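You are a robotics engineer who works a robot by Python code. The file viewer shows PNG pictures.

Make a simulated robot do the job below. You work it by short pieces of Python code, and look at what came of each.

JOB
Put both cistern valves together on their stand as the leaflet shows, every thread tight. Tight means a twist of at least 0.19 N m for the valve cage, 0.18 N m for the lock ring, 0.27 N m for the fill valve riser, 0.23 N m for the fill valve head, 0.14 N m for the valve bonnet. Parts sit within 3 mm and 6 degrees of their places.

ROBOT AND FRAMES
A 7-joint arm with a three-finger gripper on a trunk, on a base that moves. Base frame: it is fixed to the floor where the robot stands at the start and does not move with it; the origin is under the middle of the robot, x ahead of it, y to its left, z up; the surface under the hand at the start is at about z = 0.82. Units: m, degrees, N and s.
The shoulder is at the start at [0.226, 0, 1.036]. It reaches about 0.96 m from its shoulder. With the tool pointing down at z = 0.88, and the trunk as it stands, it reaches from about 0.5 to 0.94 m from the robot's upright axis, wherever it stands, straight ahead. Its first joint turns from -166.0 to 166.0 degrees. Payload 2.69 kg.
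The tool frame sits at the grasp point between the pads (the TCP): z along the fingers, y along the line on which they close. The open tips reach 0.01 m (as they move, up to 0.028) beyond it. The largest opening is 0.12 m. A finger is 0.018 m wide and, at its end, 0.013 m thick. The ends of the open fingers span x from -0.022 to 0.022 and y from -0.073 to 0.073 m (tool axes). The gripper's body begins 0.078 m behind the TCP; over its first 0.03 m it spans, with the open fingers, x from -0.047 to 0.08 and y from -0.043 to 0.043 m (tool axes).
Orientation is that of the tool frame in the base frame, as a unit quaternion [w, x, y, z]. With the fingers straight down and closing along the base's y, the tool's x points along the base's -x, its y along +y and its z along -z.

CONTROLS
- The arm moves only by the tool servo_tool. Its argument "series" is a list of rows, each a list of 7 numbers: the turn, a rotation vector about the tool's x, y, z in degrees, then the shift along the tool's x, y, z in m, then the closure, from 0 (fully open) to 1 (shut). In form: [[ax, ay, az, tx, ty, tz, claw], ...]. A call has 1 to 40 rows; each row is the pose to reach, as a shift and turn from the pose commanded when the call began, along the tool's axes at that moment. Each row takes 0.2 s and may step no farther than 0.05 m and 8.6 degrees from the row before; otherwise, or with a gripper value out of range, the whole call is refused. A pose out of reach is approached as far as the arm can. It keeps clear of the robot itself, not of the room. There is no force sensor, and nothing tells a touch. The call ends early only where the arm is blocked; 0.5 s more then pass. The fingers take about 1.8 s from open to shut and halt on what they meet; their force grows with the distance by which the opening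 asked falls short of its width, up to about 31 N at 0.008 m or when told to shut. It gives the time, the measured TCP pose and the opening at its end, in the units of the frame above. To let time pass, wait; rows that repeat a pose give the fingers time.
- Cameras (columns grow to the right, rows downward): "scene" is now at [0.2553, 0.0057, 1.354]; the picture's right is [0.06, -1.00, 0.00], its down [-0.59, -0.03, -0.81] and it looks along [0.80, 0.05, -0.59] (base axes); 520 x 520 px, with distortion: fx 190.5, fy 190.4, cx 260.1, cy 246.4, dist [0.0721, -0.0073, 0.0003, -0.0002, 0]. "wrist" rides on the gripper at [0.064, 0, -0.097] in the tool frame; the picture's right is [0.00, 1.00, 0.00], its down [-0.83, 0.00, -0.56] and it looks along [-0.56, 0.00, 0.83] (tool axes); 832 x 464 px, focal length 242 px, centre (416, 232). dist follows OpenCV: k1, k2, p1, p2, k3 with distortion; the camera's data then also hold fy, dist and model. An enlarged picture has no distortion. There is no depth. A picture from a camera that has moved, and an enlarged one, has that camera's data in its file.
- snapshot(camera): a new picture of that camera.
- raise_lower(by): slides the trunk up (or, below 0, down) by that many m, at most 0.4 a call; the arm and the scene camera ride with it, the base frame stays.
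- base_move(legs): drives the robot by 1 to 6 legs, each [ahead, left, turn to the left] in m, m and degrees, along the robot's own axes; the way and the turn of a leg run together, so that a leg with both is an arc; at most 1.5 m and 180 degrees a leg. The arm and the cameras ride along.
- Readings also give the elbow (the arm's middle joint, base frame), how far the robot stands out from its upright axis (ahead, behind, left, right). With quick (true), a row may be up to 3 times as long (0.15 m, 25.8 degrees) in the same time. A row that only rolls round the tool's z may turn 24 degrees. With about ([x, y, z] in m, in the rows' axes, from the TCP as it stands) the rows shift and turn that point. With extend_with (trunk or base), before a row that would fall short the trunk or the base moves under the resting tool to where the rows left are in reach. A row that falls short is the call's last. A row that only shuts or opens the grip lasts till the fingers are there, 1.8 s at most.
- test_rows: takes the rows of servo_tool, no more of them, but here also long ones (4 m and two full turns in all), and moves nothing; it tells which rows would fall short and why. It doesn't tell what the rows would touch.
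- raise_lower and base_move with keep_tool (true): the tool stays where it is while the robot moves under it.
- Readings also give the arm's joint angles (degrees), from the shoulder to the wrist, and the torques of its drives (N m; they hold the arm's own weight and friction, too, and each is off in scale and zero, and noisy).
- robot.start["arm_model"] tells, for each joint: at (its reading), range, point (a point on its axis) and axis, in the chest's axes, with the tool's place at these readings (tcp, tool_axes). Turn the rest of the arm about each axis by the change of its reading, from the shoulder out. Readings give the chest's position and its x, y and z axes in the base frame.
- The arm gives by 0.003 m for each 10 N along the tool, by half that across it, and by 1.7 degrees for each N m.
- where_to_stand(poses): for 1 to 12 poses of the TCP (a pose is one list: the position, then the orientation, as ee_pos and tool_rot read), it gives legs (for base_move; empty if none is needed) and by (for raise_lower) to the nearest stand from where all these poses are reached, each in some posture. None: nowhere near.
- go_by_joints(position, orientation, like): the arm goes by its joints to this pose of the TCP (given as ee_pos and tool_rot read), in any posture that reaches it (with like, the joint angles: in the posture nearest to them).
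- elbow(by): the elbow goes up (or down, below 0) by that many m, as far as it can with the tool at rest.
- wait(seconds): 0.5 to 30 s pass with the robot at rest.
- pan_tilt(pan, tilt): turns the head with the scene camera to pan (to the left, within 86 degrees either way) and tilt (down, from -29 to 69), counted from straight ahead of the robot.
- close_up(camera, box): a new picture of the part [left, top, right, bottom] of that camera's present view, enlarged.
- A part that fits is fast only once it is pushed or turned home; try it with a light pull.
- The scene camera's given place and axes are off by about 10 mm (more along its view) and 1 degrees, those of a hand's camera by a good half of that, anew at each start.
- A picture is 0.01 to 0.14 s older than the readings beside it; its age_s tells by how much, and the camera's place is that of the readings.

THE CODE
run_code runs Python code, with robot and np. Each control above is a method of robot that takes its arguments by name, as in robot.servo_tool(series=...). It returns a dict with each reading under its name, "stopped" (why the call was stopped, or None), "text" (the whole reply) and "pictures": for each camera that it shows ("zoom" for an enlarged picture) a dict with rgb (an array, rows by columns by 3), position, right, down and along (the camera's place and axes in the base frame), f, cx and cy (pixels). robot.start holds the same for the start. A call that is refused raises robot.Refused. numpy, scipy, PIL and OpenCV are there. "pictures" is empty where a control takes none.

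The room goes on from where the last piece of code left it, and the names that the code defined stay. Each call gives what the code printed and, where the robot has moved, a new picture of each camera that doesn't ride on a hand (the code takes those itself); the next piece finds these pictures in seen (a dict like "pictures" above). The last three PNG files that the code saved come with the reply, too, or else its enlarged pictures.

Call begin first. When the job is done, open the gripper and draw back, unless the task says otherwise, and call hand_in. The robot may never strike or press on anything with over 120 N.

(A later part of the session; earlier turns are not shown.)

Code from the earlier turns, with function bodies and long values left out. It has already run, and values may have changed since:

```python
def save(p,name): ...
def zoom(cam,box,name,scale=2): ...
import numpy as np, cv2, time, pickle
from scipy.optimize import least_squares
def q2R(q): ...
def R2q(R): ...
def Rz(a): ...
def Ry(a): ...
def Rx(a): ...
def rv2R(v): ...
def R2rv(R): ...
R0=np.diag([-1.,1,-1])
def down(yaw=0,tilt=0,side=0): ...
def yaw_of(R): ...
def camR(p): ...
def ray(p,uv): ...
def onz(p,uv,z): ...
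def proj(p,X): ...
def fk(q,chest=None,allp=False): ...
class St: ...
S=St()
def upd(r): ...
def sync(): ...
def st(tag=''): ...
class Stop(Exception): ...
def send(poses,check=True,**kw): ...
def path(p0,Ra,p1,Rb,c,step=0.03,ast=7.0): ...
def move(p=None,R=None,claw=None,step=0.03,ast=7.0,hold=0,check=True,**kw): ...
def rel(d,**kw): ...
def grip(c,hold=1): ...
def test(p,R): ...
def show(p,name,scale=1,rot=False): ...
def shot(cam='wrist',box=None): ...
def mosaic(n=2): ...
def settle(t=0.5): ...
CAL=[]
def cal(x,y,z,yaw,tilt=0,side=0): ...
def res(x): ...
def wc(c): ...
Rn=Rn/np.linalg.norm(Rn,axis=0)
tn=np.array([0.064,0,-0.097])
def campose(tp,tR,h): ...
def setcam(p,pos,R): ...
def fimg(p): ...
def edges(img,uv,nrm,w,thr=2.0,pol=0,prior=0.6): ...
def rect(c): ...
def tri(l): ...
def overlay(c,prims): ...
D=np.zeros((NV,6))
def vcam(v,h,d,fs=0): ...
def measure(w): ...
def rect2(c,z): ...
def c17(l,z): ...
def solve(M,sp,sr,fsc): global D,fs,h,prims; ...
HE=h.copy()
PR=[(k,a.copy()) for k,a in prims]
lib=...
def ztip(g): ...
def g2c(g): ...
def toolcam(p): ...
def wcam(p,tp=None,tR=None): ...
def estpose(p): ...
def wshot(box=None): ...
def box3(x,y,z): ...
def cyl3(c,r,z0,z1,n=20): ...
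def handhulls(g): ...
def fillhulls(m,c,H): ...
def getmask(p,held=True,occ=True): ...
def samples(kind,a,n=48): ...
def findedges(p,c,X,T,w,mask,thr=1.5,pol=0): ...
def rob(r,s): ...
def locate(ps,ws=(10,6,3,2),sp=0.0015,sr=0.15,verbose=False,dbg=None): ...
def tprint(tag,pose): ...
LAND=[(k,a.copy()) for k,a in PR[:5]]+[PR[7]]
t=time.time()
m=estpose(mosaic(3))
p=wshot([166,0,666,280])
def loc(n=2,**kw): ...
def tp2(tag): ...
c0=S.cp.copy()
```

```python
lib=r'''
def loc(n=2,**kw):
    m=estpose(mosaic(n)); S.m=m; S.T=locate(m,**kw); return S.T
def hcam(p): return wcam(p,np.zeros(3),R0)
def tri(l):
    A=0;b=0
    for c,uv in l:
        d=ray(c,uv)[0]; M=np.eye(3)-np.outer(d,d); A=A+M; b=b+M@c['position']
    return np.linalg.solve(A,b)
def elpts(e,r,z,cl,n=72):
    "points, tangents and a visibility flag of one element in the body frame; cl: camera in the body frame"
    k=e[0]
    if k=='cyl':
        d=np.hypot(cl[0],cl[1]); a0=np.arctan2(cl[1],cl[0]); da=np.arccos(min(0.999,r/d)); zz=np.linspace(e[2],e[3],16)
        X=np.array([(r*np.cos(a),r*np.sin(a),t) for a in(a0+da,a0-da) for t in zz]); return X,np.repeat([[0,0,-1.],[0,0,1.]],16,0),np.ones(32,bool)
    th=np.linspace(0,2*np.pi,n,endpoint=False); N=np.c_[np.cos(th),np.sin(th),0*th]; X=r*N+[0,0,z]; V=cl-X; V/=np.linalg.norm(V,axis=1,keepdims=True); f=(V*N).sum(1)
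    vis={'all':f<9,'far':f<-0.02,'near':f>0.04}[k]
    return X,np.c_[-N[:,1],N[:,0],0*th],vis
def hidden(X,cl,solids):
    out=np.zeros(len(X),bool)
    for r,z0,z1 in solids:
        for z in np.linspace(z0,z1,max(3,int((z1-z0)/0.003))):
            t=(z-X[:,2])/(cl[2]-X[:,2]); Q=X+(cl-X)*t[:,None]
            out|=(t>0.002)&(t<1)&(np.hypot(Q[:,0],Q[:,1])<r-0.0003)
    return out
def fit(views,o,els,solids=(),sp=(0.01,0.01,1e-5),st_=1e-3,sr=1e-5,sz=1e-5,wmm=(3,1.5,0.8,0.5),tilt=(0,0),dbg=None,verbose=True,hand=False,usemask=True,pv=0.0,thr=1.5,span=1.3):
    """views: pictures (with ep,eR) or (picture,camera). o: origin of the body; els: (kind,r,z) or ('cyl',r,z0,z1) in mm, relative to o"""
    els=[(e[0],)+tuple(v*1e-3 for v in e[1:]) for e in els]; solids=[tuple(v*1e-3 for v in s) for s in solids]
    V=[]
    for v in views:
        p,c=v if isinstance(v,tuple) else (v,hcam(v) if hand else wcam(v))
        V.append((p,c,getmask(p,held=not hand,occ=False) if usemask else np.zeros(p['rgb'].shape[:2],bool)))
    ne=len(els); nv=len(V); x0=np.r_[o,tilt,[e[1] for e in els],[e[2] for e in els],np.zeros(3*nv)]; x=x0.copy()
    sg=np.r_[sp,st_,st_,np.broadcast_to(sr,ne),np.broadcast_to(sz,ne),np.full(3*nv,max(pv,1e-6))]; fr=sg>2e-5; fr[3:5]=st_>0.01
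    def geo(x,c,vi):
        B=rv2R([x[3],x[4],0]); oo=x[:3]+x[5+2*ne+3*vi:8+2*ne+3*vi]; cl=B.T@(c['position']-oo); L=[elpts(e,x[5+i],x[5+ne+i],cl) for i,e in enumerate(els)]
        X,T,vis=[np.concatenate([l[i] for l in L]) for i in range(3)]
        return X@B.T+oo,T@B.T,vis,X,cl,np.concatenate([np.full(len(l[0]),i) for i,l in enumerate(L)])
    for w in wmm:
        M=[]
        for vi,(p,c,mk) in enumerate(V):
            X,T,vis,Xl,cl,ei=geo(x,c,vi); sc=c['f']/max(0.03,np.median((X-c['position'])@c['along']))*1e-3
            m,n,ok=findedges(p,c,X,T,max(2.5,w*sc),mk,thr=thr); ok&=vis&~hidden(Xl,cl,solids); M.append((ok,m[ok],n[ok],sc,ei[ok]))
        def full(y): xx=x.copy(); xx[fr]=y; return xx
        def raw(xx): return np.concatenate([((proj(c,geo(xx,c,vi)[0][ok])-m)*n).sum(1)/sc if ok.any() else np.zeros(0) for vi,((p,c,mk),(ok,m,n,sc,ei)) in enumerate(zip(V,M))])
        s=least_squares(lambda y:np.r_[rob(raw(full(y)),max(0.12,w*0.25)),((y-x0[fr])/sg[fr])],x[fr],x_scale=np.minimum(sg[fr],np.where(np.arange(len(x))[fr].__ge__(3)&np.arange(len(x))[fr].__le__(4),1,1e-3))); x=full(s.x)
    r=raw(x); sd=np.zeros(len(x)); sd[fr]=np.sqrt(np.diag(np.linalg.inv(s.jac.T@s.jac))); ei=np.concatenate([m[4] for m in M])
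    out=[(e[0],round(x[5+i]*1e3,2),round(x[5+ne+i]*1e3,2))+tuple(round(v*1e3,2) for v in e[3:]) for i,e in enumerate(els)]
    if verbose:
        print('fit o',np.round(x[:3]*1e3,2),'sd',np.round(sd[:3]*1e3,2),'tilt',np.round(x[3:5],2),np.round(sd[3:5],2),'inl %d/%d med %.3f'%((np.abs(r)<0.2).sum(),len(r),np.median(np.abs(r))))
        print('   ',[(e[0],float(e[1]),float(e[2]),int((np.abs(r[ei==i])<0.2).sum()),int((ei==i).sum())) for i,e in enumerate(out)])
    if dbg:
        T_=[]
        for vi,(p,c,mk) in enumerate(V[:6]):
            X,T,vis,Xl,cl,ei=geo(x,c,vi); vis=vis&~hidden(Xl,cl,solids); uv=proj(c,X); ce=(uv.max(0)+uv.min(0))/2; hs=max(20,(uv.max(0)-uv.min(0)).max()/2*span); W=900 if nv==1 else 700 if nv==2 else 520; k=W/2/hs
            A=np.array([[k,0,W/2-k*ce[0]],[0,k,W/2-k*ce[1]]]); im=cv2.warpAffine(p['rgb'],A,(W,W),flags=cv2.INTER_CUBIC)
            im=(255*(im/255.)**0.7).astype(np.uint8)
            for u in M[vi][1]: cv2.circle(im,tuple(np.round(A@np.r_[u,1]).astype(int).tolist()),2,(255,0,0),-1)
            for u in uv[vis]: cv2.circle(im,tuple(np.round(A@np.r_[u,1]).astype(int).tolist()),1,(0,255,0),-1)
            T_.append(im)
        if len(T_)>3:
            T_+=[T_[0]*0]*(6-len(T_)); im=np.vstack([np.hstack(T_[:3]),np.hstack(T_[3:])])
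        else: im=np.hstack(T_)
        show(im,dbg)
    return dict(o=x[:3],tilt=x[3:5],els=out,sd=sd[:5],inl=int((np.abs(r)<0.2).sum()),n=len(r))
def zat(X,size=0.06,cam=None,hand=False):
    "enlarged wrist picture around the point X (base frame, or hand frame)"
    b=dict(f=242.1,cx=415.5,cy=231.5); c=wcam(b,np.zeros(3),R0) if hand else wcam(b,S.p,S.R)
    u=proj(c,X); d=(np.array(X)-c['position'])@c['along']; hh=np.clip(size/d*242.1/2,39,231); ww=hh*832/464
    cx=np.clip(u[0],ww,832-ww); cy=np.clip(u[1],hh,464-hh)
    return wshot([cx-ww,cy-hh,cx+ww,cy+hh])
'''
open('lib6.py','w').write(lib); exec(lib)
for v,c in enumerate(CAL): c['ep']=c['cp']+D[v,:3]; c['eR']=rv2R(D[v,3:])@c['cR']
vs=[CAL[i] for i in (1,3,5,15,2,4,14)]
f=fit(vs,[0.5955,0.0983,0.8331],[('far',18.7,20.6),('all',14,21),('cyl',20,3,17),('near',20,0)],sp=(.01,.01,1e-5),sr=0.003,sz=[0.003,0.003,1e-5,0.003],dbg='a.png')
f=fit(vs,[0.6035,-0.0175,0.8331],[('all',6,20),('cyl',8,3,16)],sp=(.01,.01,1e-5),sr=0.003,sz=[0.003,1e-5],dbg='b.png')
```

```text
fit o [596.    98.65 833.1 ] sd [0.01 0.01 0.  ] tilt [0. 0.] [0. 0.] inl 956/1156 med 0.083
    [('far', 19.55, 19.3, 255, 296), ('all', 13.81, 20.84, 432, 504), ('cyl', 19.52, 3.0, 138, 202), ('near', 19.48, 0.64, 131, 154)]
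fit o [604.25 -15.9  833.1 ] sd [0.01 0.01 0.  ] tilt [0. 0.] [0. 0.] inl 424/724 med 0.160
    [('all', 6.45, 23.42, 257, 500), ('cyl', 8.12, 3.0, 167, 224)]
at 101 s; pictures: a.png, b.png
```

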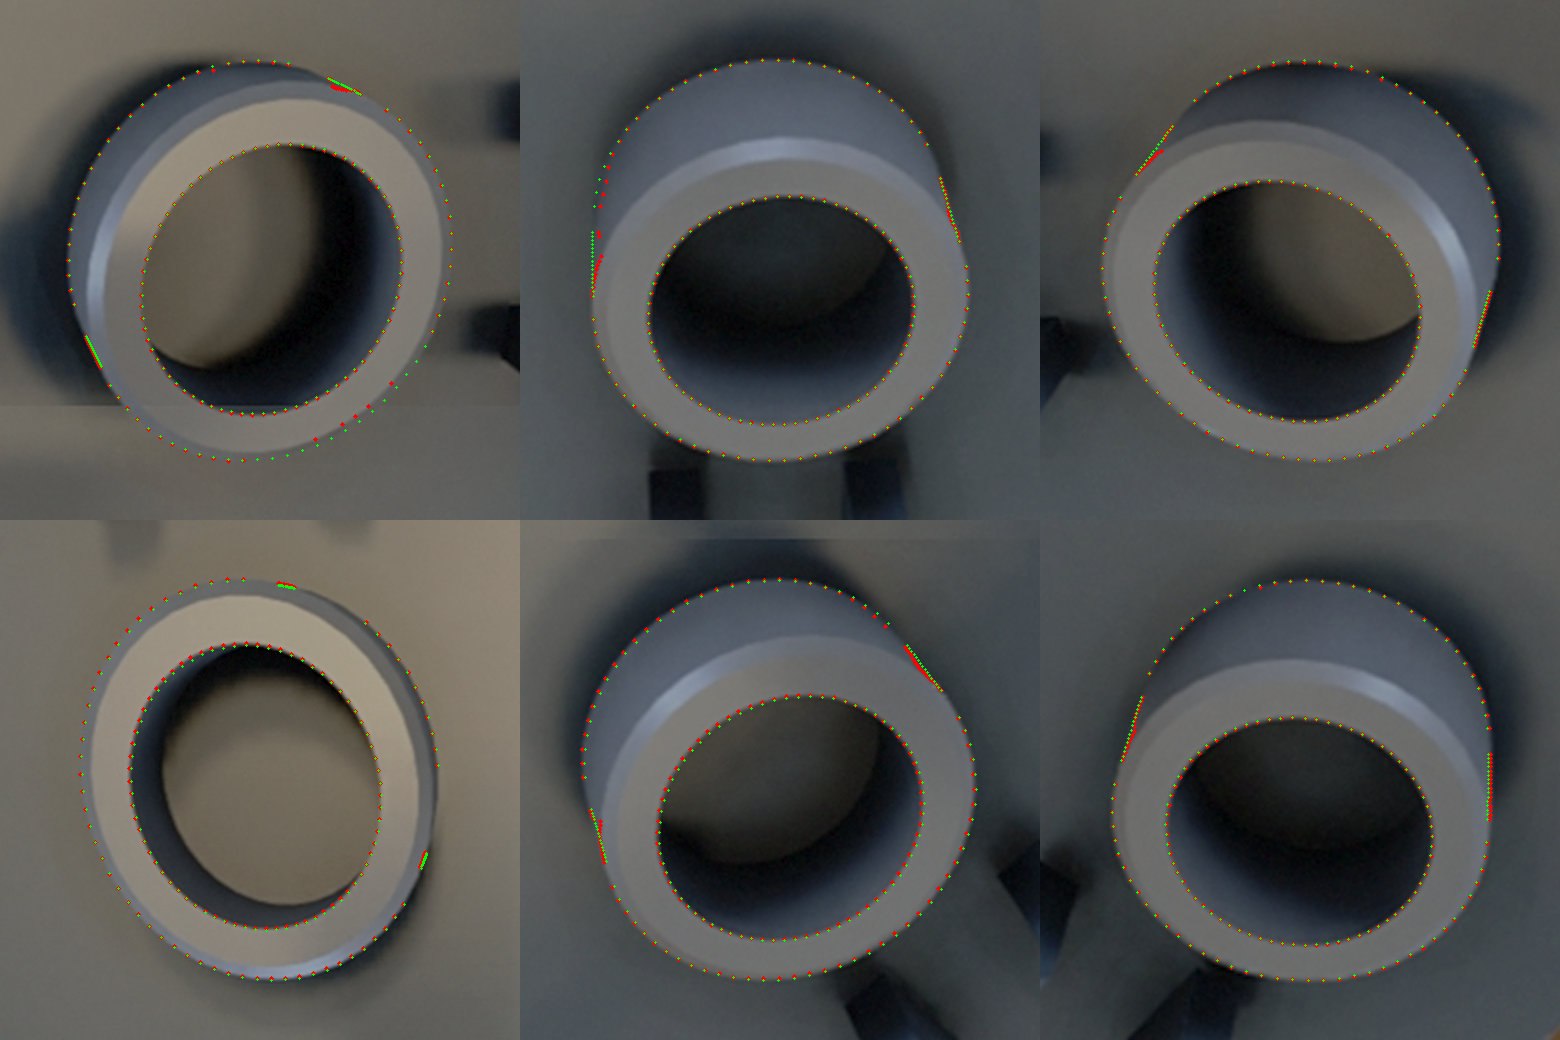

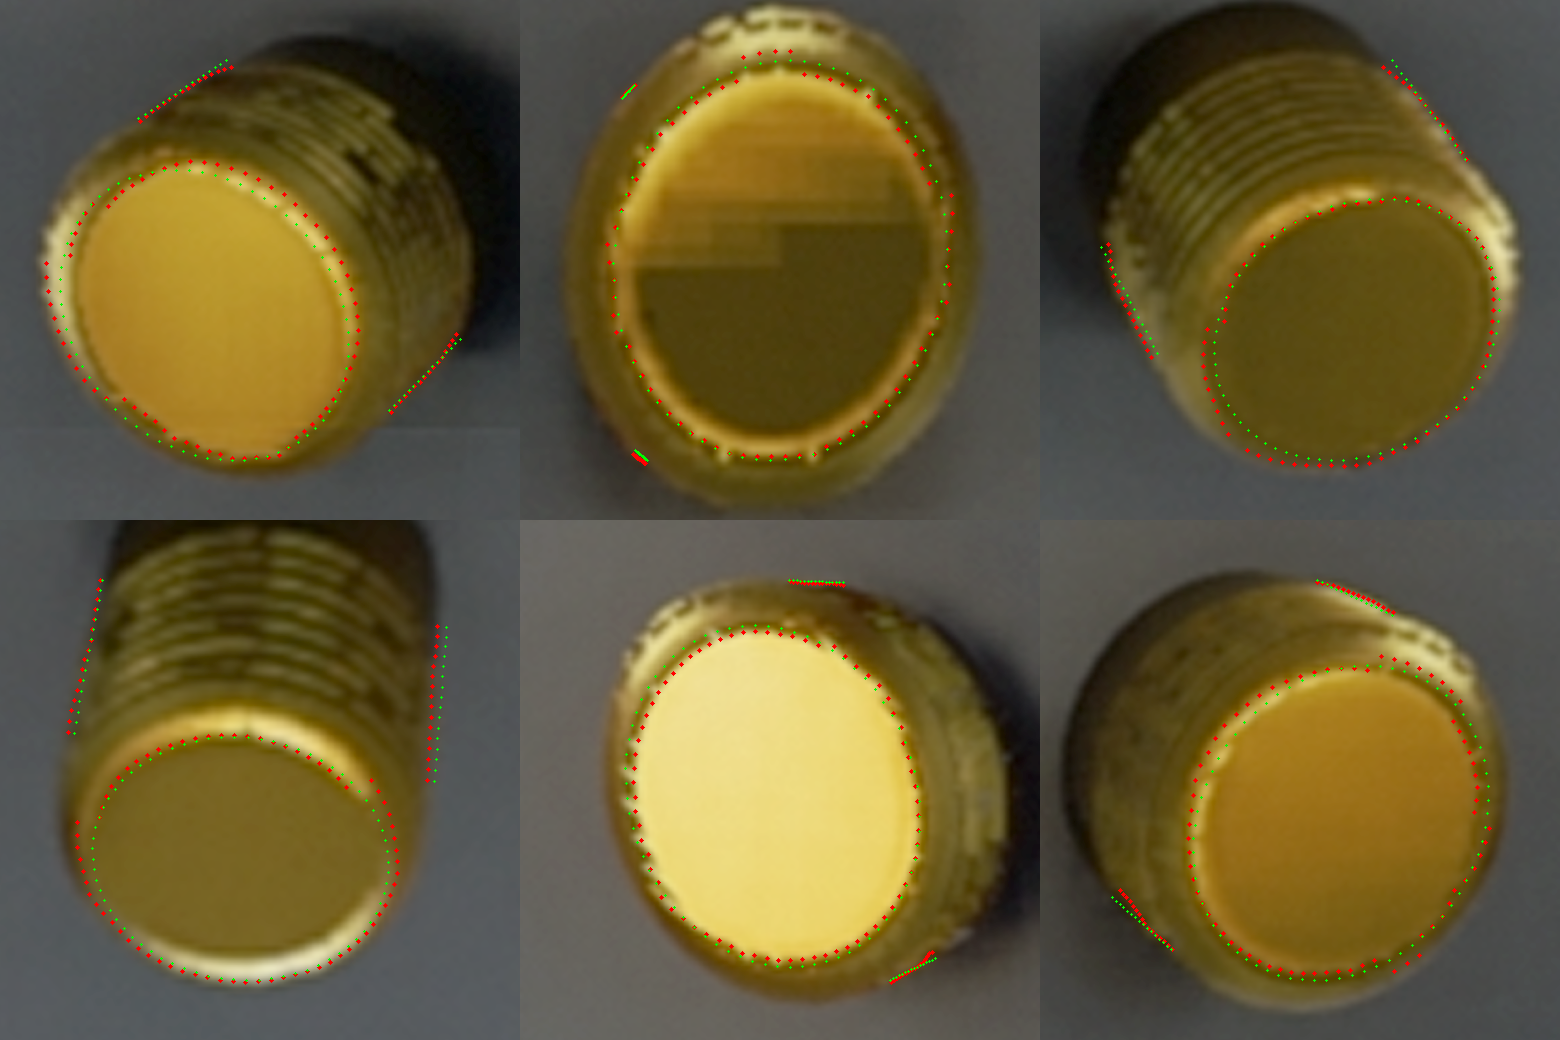

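```python
BOSS=np.array([0.5960,0.09865]); STUB=np.array([0.6042,-0.0159]); ZP=0.8335
LAND[-1]=('circ',np.array([0.5960,0.09865,0.8524,0.01955]))
for c in CAL: c.pop('fl',None)
grip(g2c(0.036)); move([0.6,0.036,0.90],down(90)); move([0.6,0.036,0.870],step=0.01)
for z in (0.866,0.864,0.863,0.862,0.861,0.860,0.859,0.858):
    move([0.6,0.036,z],step=0.002); T=loc(); print(z,np.round(T[0]*1e3,2),S.p[2],S.tau,S.gap,S.info['inl'],S.info['sd'])
    if T[0][2]-z>0.0022: break
show(S.m,'a.png',0.8)
move([0.6,0.036,0.93],step=0.01)
```

```text
0.866 [600.47  35.83 866.45] 0.8675 [-0.4  13.55  8.54 -1.65 -0.17  0.    0.01] 0.0354 156 [0.03 0.05 0.05]
0.864 [600.49  35.88 864.42] 0.8644 [ 0.06 13.98  8.51 -1.16 -0.26 -0.01  0.03] 0.0354 157 [0.03 0.05 0.05]
0.863 [600.55  35.83 863.01] 0.8647 [-0.52 13.59  8.47 -1.67 -0.16 -0.07 -0.04] 0.0354 154 [0.03 0.05 0.05]
0.862 [600.6   35.81 862.49] 0.8642 [-0.47 13.96  8.08 -1.58  0.09 -0.22 -0.04] 0.0354 148 [0.03 0.05 0.05]
0.861 [600.56  35.84 862.44] 0.8619 [-0.8  12.52  6.89 -1.63 -0.15 -0.04 -0.05] 0.0354 156 [0.03 0.05 0.05]
0.86 [600.48  35.91 862.33] 0.8619 [ 0.54 13.09  6.74 -2.11 -0.17 -0.54  0.11] 0.0354 155 [0.03 0.05 0.05]
at 111 s; pictures: scene, a.png
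```

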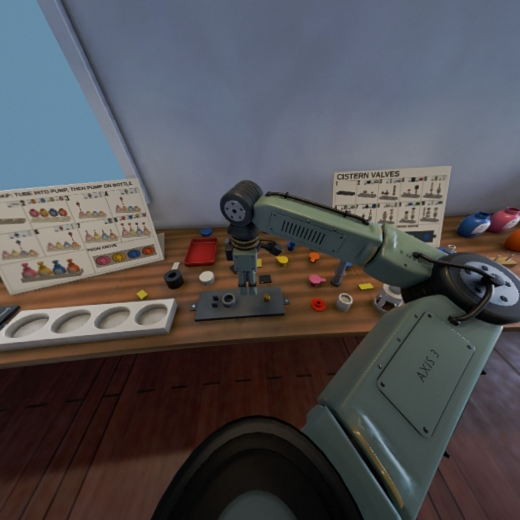

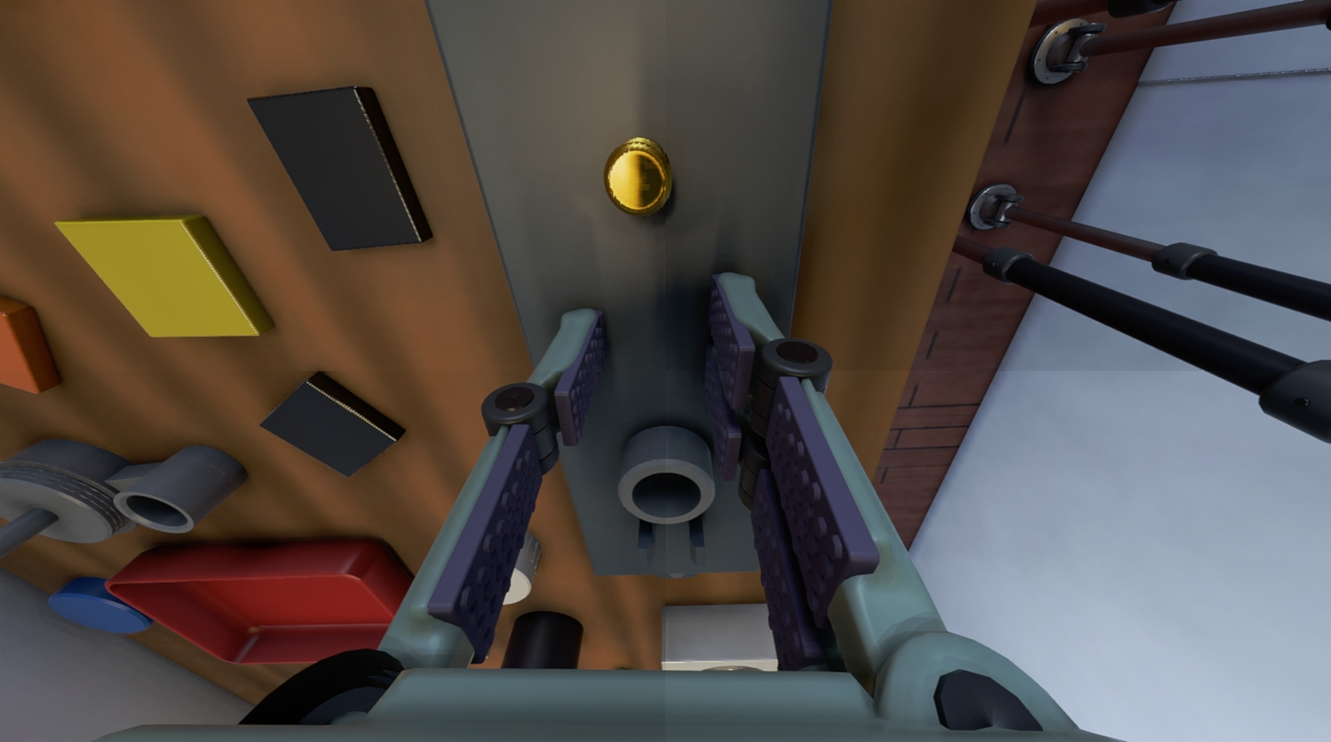

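```python
ZT=0.8215
def tipl(g): return ztip(g)+0.001
grip(0); move([0.66,0.0,1.0],down(0)); 
SV={}
def surv(name,p,R,n=3,l=True):
    move(p,R); m=estpose(mosaic(n))
    if l: locate(m); print(name,S.info)
    m.pop('fl',None); SV[name]=m; print(S.q,S.r['elbow']); return m
m=surv('b1',[0.80,-0.03,1.0],down(0,-10)); show(m,'a.png',0.7)
m=surv('b2',[0.82,0.10,0.98],down(0,-10)); show(m,'b.png',0.7)
```

```text
b1 {'n': 60, 'inl': 60, 'med': 0.10800922708494304, 'sd': array([0.25, 0.3 , 0.23]), 'dx': array([-0.44,  0.22, -0.12]), 'dr': array([ 0.04,  0.04, -0.06])}
[ 49.6 108.3 -80.1  87.2 102.  -92.8  40.3] [0.4718, -0.239, 1.1552]
b2 {'n': 74, 'inl': 55, 'med': 0.3801907077457571, 'sd': array([0.23, 0.37, 0.22]), 'dx': array([ 1.29,  0.01, -0.14]), 'dr': array([ 0.05,  0.32, -0.25])}
[ 32.8 108.6 -84.6  81.8 100.2 -91.5  50.7] [0.5307, -0.1529, 1.1543]
at 118 s; pictures: scene, a.png, b.png
```

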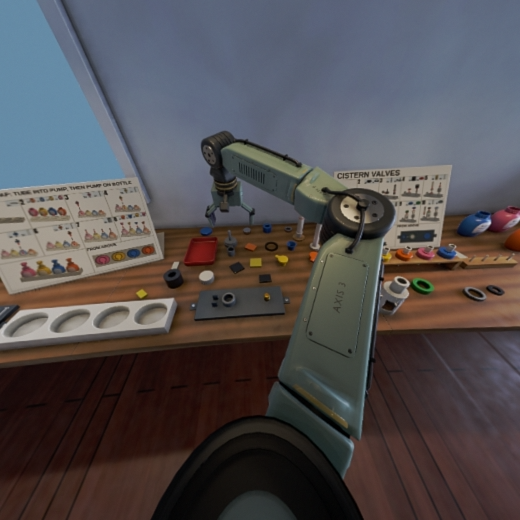

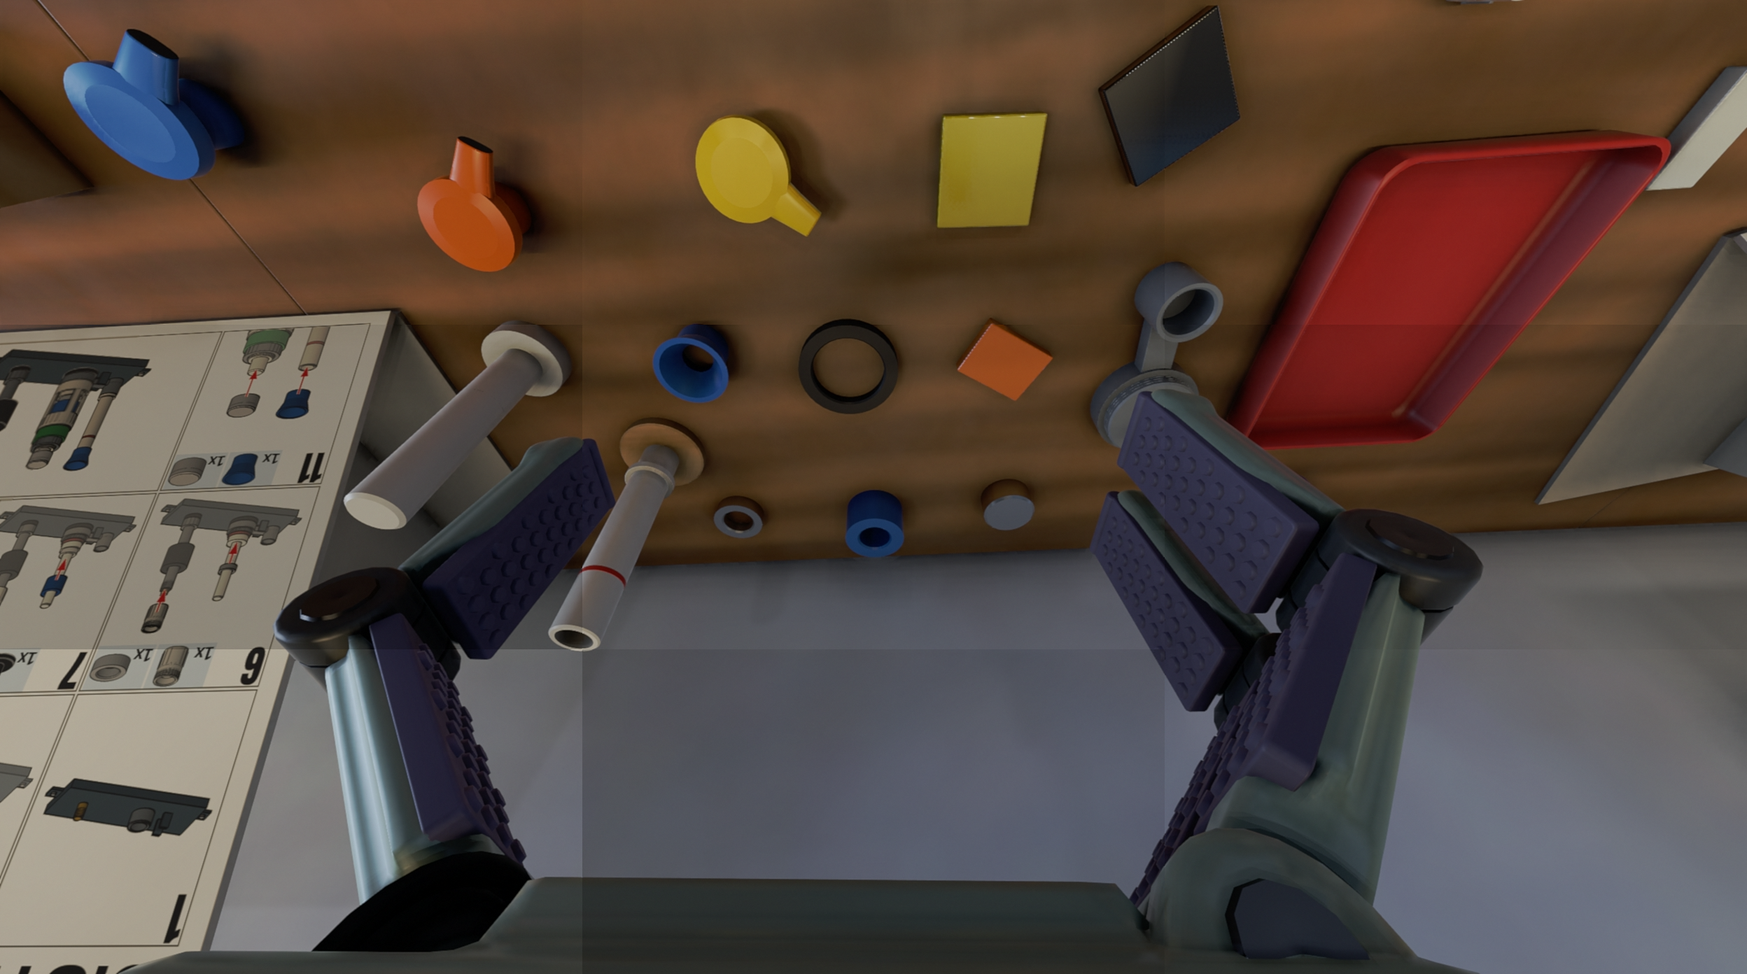

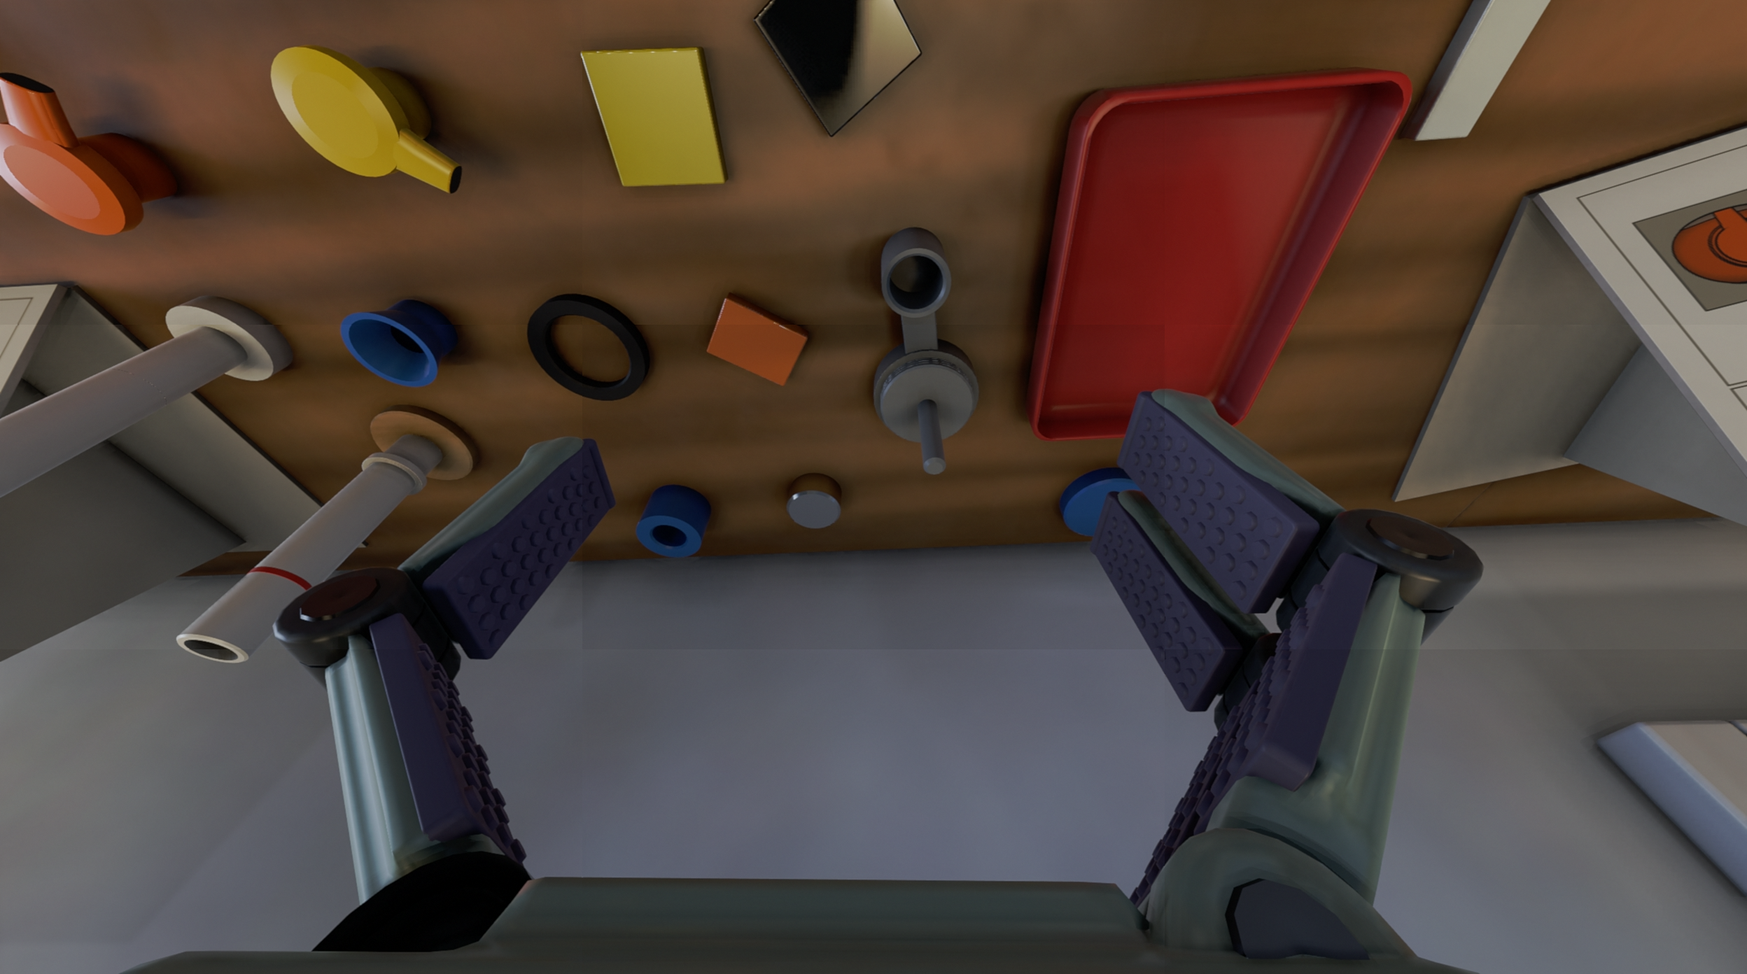

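```python
estpose(SV['b2'])
c1,c2=wcam(SV['b1']),wcam(SV['b2'])
W={}
for n,a,b in [('seal',(849,370),(586,350)),('funnel',(691,369),(390,349)),('oftube',(575,637),(213,648)),('bfloat',(875,537),(670,535)),('button',(1009,510),(814,508)),('socket',(1187,311),(917,283))]:
    W[n]=tri([(c1,np.array(a)/0.7),(c2,np.array(b)/0.7)]); print(n,W[n])
W['lift']=tri([(c1,np.array((376,510))/0.7),(wcam(CAL[1]),np.array((325,884))/0.7)]); print('lift',W['lift'],onz(c1,np.array((524,360))/0.7,0.8335))
W['pin']=tri([(c2,np.array((934,466))/0.7),(wcam(CAL[1]),np.array((997,799))/0.7)]); print('pin',W['pin'])
W['weight']=onz(c1,np.array((738,521))/0.7,0.83); W['cap']=onz(wcam(CAL[1]),np.array((1120,773))/0.7,0.833); print(W['weight'],W['cap'])
print('wall',onz(c1,np.array([(650,566),(1050,549)])/0.7,ZT))
print('leaf corner',onz(c1,np.array([(397,312),(0,328)])/0.7,ZT))
o=W['seal'].copy(); o[2]=ZT
f=fit([SV['b1'],SV['b2'],CAL[16],CAL[17],CAL[3],CAL[1]],o,[('far',27,6),('all',20.5,6),('near',27,0)],sr=0.003,sz=0.003,dbg='a.png')
```

```text
seal [ 0.8652 -0.0407  0.8293]
funnel [ 0.856  -0.1216  0.8459]
oftube [ 0.9291 -0.1622  0.9573]
bfloat [ 0.9843 -0.0254  0.847 ]
button [0.9697 0.0663 0.8356]
socket [0.824  0.1218 0.8453]
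lift [ 0.8609 -0.217   0.9438] [ 0.8582 -0.2151  0.8335]
pin [0.8894 0.1312 0.888 ]
[ 0.9875 -0.1235  0.83  ] [0.9634 0.2499 0.833 ]
wall [[ 1.0505 -0.2077  0.8215]
 [ 1.0265  0.1118  0.8215]]
leaf corner [[ 0.8373 -0.2783  0.8215]
 [ 0.8476 -0.4988  0.8215]]
fit o [867.89 -41.34 821.5 ] sd [0.02 0.01 0.  ] tilt [0. 0.] [0. 0.] inl 709/788 med 0.067
    [('far', 27.82, 6.44, 192, 211), ('all', 20.11, 5.5, 340, 397), ('near', 27.77, -1.41, 177, 180)]
at 118 s; pictures: a.png
```

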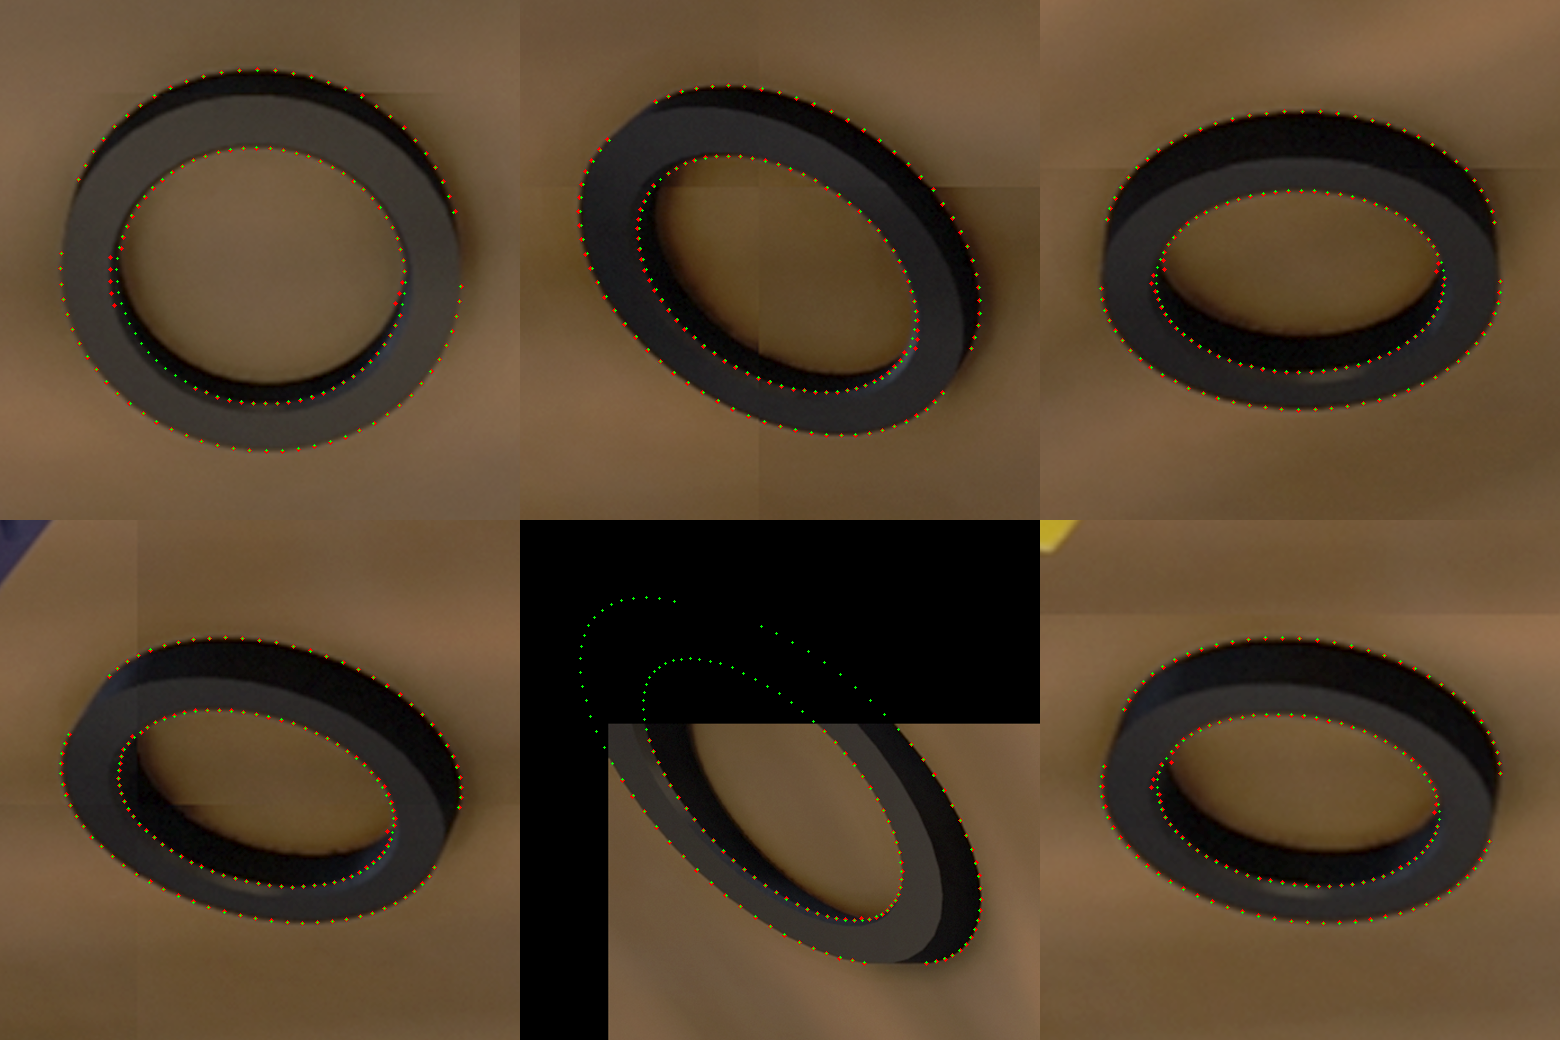

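```python
lib=r'''
ZT=0.8202; ZP=0.8335
def tipl(g): return ztip(g)+0.001
BOSS=np.array([0.5960,0.09865]); STUB=np.array([0.6042,-0.0159])
def see(part,X,size=None,dbg=None,free=False,wmm=(4,2,1,0.5),**kw):
    "fit a standing part from one enlarged picture; gives its origin and the estimated TCP, in the same frame"
    top=max(max(e[2:]) for e in part['els'])*1e-3; rad=max(e[1] for e in part['els'])*1e-3
    X=np.array(X,float); p=zat(X+[0,0,top/2],size or max(2*rad+0.03,top*0.9+0.03))
    a=dict(sp=(0.01,0.01,0.001 if free else 1e-5),sr=1e-5 if free else 0.0002); a.update(kw)
    f=fit([p],X,part['els'],part.get('solids',()),wmm=wmm,dbg=dbg,**a); S.pic=p
    return f['o'],p['ep']
def goxy(part,X,z,off=(0,0),tol=0.0006,n=4,dbg='a.png',**kw):
    "bring the TCP to height z over the part, by sight"
    for i in range(n):
        o,e=see(part,X,dbg=dbg,**kw); X=o; d=np.r_[o[:2]+off,z]-e
        print('  offset mm',np.round(d*1e3,2))
        if np.abs(d).max()<tol: break
        rel(d,step=0.008)
    return o
'''
open('lib7.py','w').write(lib); exec(lib)
PT={}
PT['seal']=dict(els=[('far',27.8,7.7),('all',20.2,7.0),('near',27.8,0)])
X=np.array([0.8679,-0.0413,ZT])
move([0.84,-0.02,0.95],down(0),claw=g2c(0.074)); move([X[0],X[1],0.885]); st()
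X=goxy(PT['seal'],X,0.872); st(); print(S.r['elbow'])
```

```text
t=120 p [ 0.8701 -0.0415  0.8859] yaw 0.1 err mm [ 2.2 -0.2  0.9] deg [0.23 0.11 0.11] gap 0.0741 q [ 35.3  98.8 -90.5  62.5  98.3 -93.7  27.3] stop None
fit o [867.94 -41.19 820.2 ] sd [0.03 0.02 0.  ] tilt [0. 0.] [0. 0.] inl 113/116 med 0.038
    [('far', 28.1, 7.7, 42, 43), ('all', 20.22, 7.0, 49, 51), ('near', 27.93, 0.0, 22, 22)]
  offset mm [ -2.11   0.66 -13.06]
fit o [868.72 -40.59 820.2 ] sd [0.02 0.02 0.  ] tilt [0. 0.] [0. 0.] inl 120/123 med 0.033
    [('far', 28.12, 7.7, 42, 42), ('all', 20.21, 7.0, 54, 57), ('near', 27.94, 0.0, 24, 24)]
  offset mm [ 1.12 -0.4  -0.01]
fit o [867.31 -41.92 820.2 ] sd [0.02 0.02 0.  ] tilt [0. 0.] [0. 0.] inl 112/115 med 0.031
    [('far', 27.87, 7.7, 38, 38), ('all', 20.03, 7.0, 51, 53), ('near', 27.69, 0.0, 23, 24)]
  offset mm [ 0.58 -0.43  0.03]
 t=122 p [ 0.8672 -0.0413  0.8732] yaw 0.1 err mm [ 0.3 -0.3  1.3] deg [0.23 0.11 0.11] gap 0.0741 q [ 36.1  97.7 -90.6  64.4  97.4 -92.8  28.4] stop None
[0.5355, -0.1826, 1.0849]
at 122 s; pictures: scene, a.png
```

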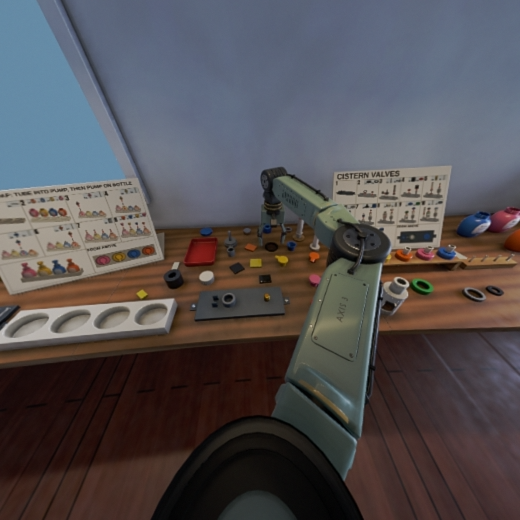

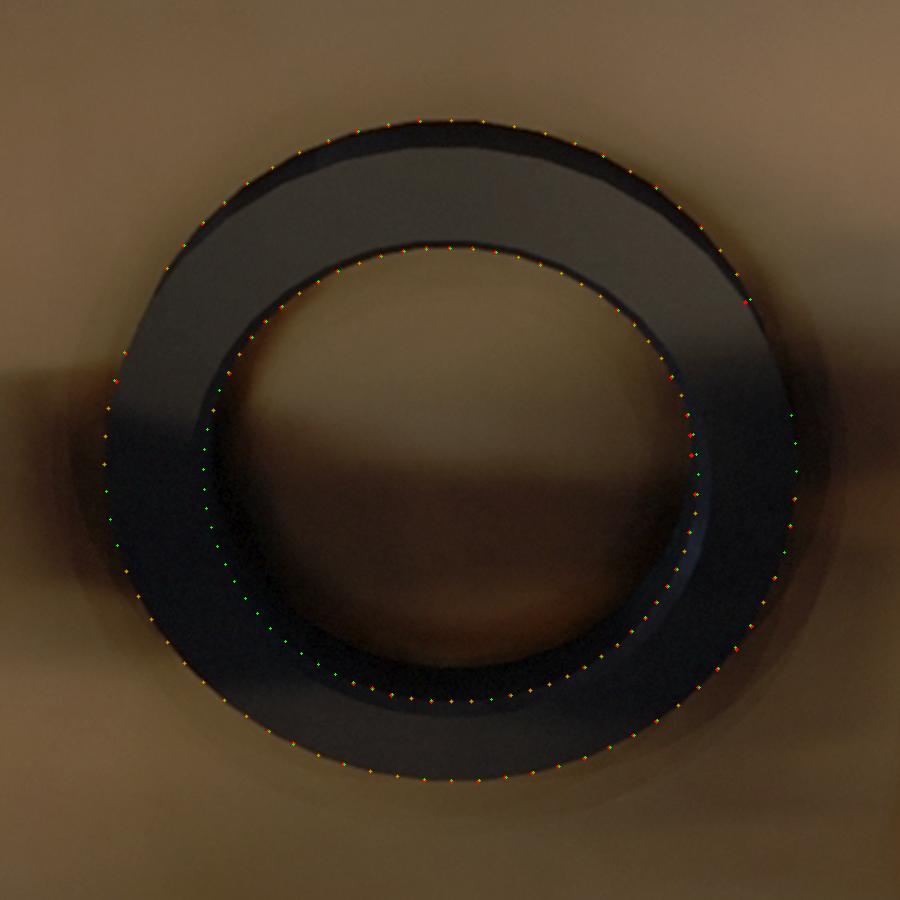

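```python
lib=r'''
def inhand(part,o,dbg='b.png',size=None,**kw):
    "fit a held part in the hand frame (x ahead at yaw 0, z up, origin TCP)"
    top=max(max(e[2:]) for e in part['els'])*1e-3; rad=max(e[1] for e in part['els'])*1e-3
    o=np.array(o,float); p=zat(o+[0,0,top/2],size or max(2*rad+0.02,top*0.9+0.03),hand=True); S.pic=p
    a=dict(sp=(0.005,0.005,0.001),st_=2.0,wmm=(3,1.5,0.8,0.5)); a.update(kw)
    f=fit([p],o,part['els'],part.get('solids',()),dbg=dbg,hand=True,**a)
    S.ho=f['o']; S.ht=f['tilt']; S.held=[cyl3(f['o'],rad+0.001,f['o'][2],f['o'][2]+top)@R0]
    return f
'''
open('lib8.py','w').write(lib); exec(lib)
PT['seal']=dict(els=[('far',27.95,7.7),('all',20.15,7.0),('near',27.85,0)])
zg=ZT+tipl(0.056)+0.001
rel([0,0,zg+0.001-0.872],step=0.008)
X=goxy(PT['seal'],X,zg,free=True,n=3); st()
grip(g2c(0.046)); st()
rel([0,0,0.03],step=0.01); st()
f=inhand(PT['seal'],[0,0,ZT-zg])
```

```text
fit o [868.11 -41.06 820.21] sd [0.04 0.02 0.07] tilt [0. 0.] [0. 0.] inl 111/114 med 0.048
    [('far', 27.95, 7.7, 37, 38), ('all', 20.15, 7.0, 50, 52), ('near', 27.85, 0.0, 24, 24)]
  offset mm [-0.24 -0.48 -0.49]
 t=123 p [ 0.8688 -0.0396  0.8496] yaw 0.1 err mm [ 1.9  1.4 -0.7] deg [0.11 0.11 0.11] gap 0.0741 q [ 36.   96.9 -92.7  64.6  97.5 -90.6  28.4] stop None
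 t=124 p [ 0.8678 -0.0397  0.8499] yaw 0.1 err mm [ 0.9  1.3 -0.4] deg [0.11 0.11 0.11] gap 0.0553 q [ 36.   96.9 -92.6  64.7  97.5 -90.6  28.5] stop None
 t=125 p [ 0.8686 -0.0412  0.8827] yaw 0.1 err mm [ 1.7 -0.2  2.4] deg [0.11 0.11 0.11] gap 0.0553 q [ 35.7  98.8 -90.5  63.5  98.3 -93.5  27.9] stop None
fit o [  0.02   0.15 -30.01] sd [0.06 0.03 0.12] tilt [-0.01 -0.47] [0.18 0.17] inl 92/93 med 0.027
    [('far', 27.95, 7.7, 29, 29), ('all', 20.15, 7.0, 39, 40), ('near', 27.85, 0.0, 24, 24)]
at 125 s; pictures: scene, a.png, b.png
```

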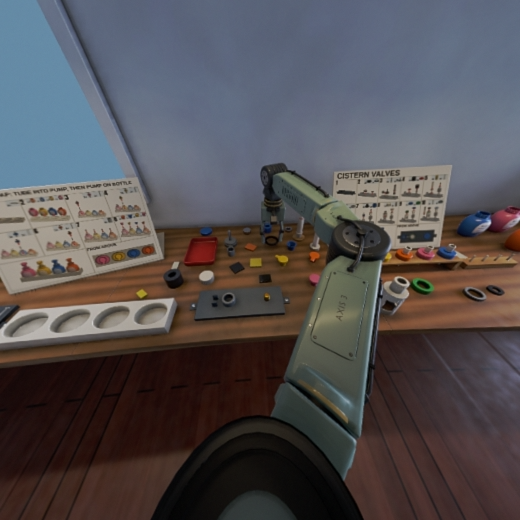

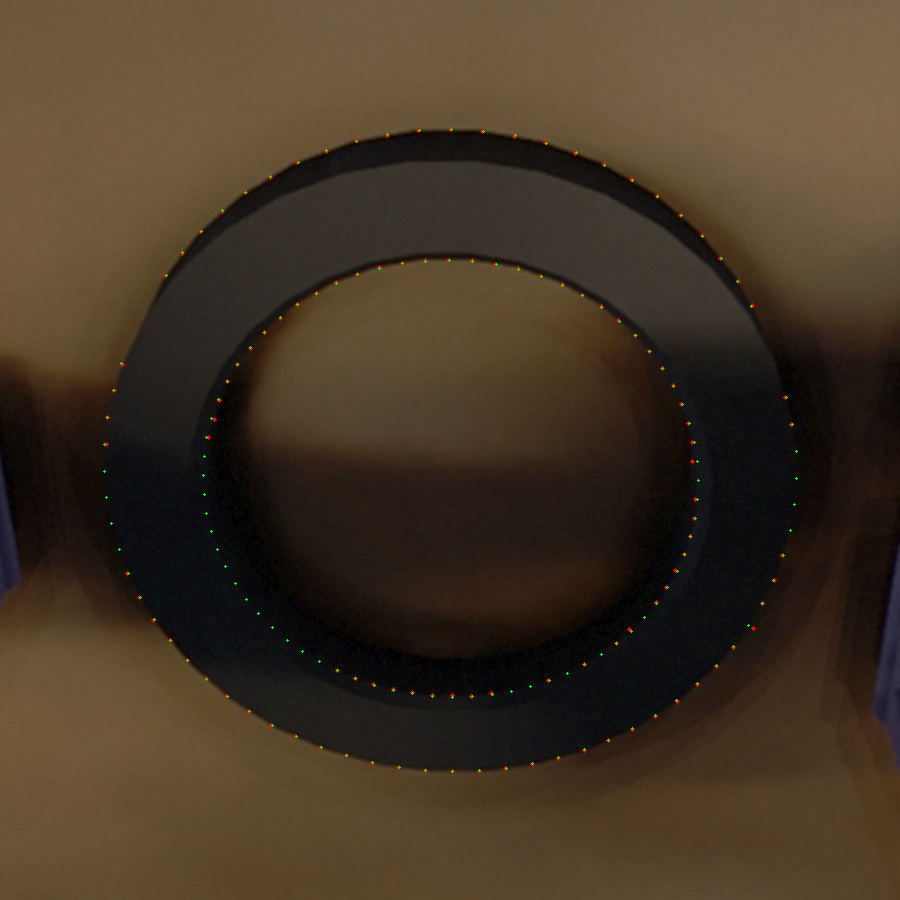

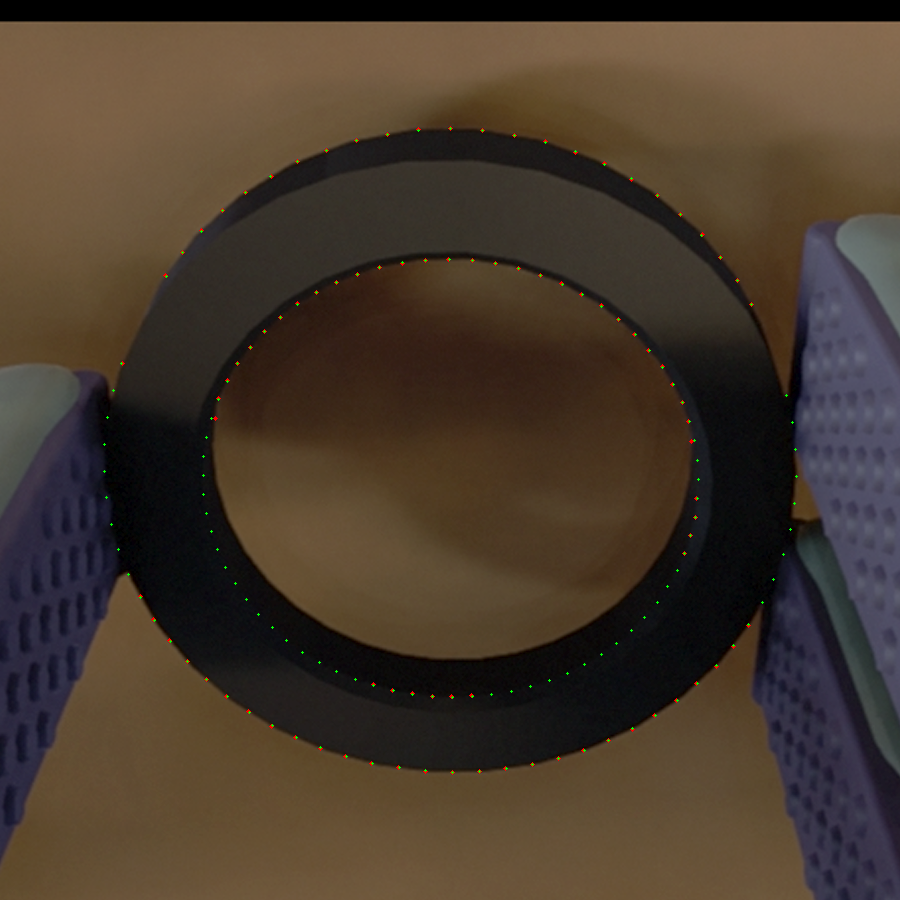

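```python
lib=r'''
def partpos(T,zrel=0):
    ax=rv2R([S.ht[0],S.ht[1],0])[:,2]
    return T[0]+T[1]@R0@(S.ho+ax*zrel), T[1]@R0@ax
def rep(xy,tag='',zrel=0):
    T=loc(); b,ax=partpos(T,zrel); e=T[0]-S.cp
    print(tag,'part off mm',np.round((b[:2]-xy)*1e3,2),'z %.2f'%(b[2]*1e3),'lean',np.round(np.degrees(ax[:2]),2),'| true-cmd',np.round(e*1e3,1),'tau',S.tau[[1,2,3,6]],'gap',S.gap,'inl %d/%d'%(S.info['inl'],S.info['n']),S.info['sd'])
    return b
def align(xy,z,tol=0.0005,n=6,zrel=0,ztol=0.001):
    for i in range(n):
        b=rep(xy,'align',zrel); d=np.r_[xy,z]-b
        if np.hypot(*d[:2])<tol and abs(d[2])<ztol: return True
        if i==n-1: return False
        if abs(d[2])<0.0005: d[2]=0
        rel(d*(1 if i<2 else 0.8),step=0.008)
def lower(xy,zs,lim=0.0018,gain=0.0,zrel=0):
    "lower the held part to the heights zs, stop when it lags by lim"
    b,_=partpos(S.T,zrel); e0=S.T[0][2]-S.cp[2]; off=S.cp[2]-b[2]
    for z in zs:
        d=(xy-b[:2])*gain
        move([S.cp[0]+d[0],S.cp[1]+d[1],z+off],step=0.003); b=rep(xy,'to %.1f'%(z*1e3),zrel)
        if b[2]-z>lim: print('  held up by %.1f mm'%((b[2]-z)*1e3)); return False
    return True
def views(name='a.png',X=None,size=0.09):
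    "wrist and scene close-ups of a point"
    X=S.p-[0,0,0.025] if X is None else np.array(X,float)
    w=zat(X,size); s=szoom(X,size*1.3); im=np.hstack([cv2.resize(w['rgb'],(1000,558),interpolation=cv2.INTER_CUBIC),cv2.resize(s['rgb'],(558,558),interpolation=cv2.INTER_CUBIC)]); show((255*(im/255.)**0.75),name); return w,s
def szoom(X,size=0.12):
    p=shot('scene'); u=proj(p,X); d=np.linalg.norm(np.array(X)-p['position']); hh=max(22,size/d*190/2*1.1)
    u=np.clip(u,hh,520-hh); return shot('scene',[u[0]-hh,u[1]-hh,u[0]+hh,u[1]+hh])
'''
open('lib9.py','w').write(lib); exec(lib)
move([0.84,-0.02,0.94]); move([BOSS[0],BOSS[1],0.93],down(94)); move([BOSS[0],BOSS[1],0.895],step=0.01); st()
align(BOSS,0.858); f=inhand(PT['seal'],S.ho); views()
```

```text
t=130 p [0.5975 0.0971 0.895 ] yaw 93.9 err mm [ 1.5 -1.5  0. ] deg [-0.32 -0.17 -0.11] gap 0.0553 q [ 48.6  97.2 -77.9 125.  102.7 -95.9 -16.1] stop None
align part off mm [ 0.99 -2.09] z 865.53 lean [-0.04 -0.09] | true-cmd [ 1.1 -1.9  0.5] tau [14.09  8.68 -2.35 -0.03] gap 0.0553 inl 98/100 [0.05 0.19 0.08]
align part off mm [-1.15  1.62] z 858.28 lean [-0.01 -0.1 ] | true-cmd [-0.  -0.3  0.8] tau [14.32  8.27 -2.7  -0.01] gap 0.0553 inl 92/95 [0.05 0.19 0.08]
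align part off mm [0.54 0.53] z 857.98 lean [ 0.01 -0.1 ] | true-cmd [0.5 0.2 0.5] tau [13.91  8.89 -3.17 -0.07] gap 0.0553 inl 93/96 [0.05 0.18 0.08]
align part off mm [0.54 0.47] z 857.95 lean [ 0.01 -0.11] | true-cmd [1.  0.6 0.5] tau [14.45  8.51 -2.23 -0.02] gap 0.0553 inl 95/96 [0.05 0.18 0.08]
align part off mm [-0.51 -0.68] z 857.88 lean [-0.02 -0.09] | true-cmd [ 0.3 -0.2  0.4] tau [13.88  9.71 -2.56 -0.05] gap 0.0553 inl 94/96 [0.05 0.18 0.08]
align part off mm [-0.58  0.45] z 857.93 lean [ 0.01 -0.12] | true-cmd [-0.1  0.4  0.5] tau [14.35  8.44 -2.68  0.04] gap 0.0553 inl 93/96 [0.05 0.19 0.08]
fit o [  0.01   0.16 -30.06] sd [0.07 0.02 0.11] tilt [ 0.   -0.55] [0.18 0.18] inl 110/113 med 0.043
    [('far', 27.95, 7.7, 29, 29), ('all', 20.15, 7.0, 60, 62), ('near', 27.85, 0.0, 21, 22)]
at 133 s; pictures: scene, b.png, a.png
```

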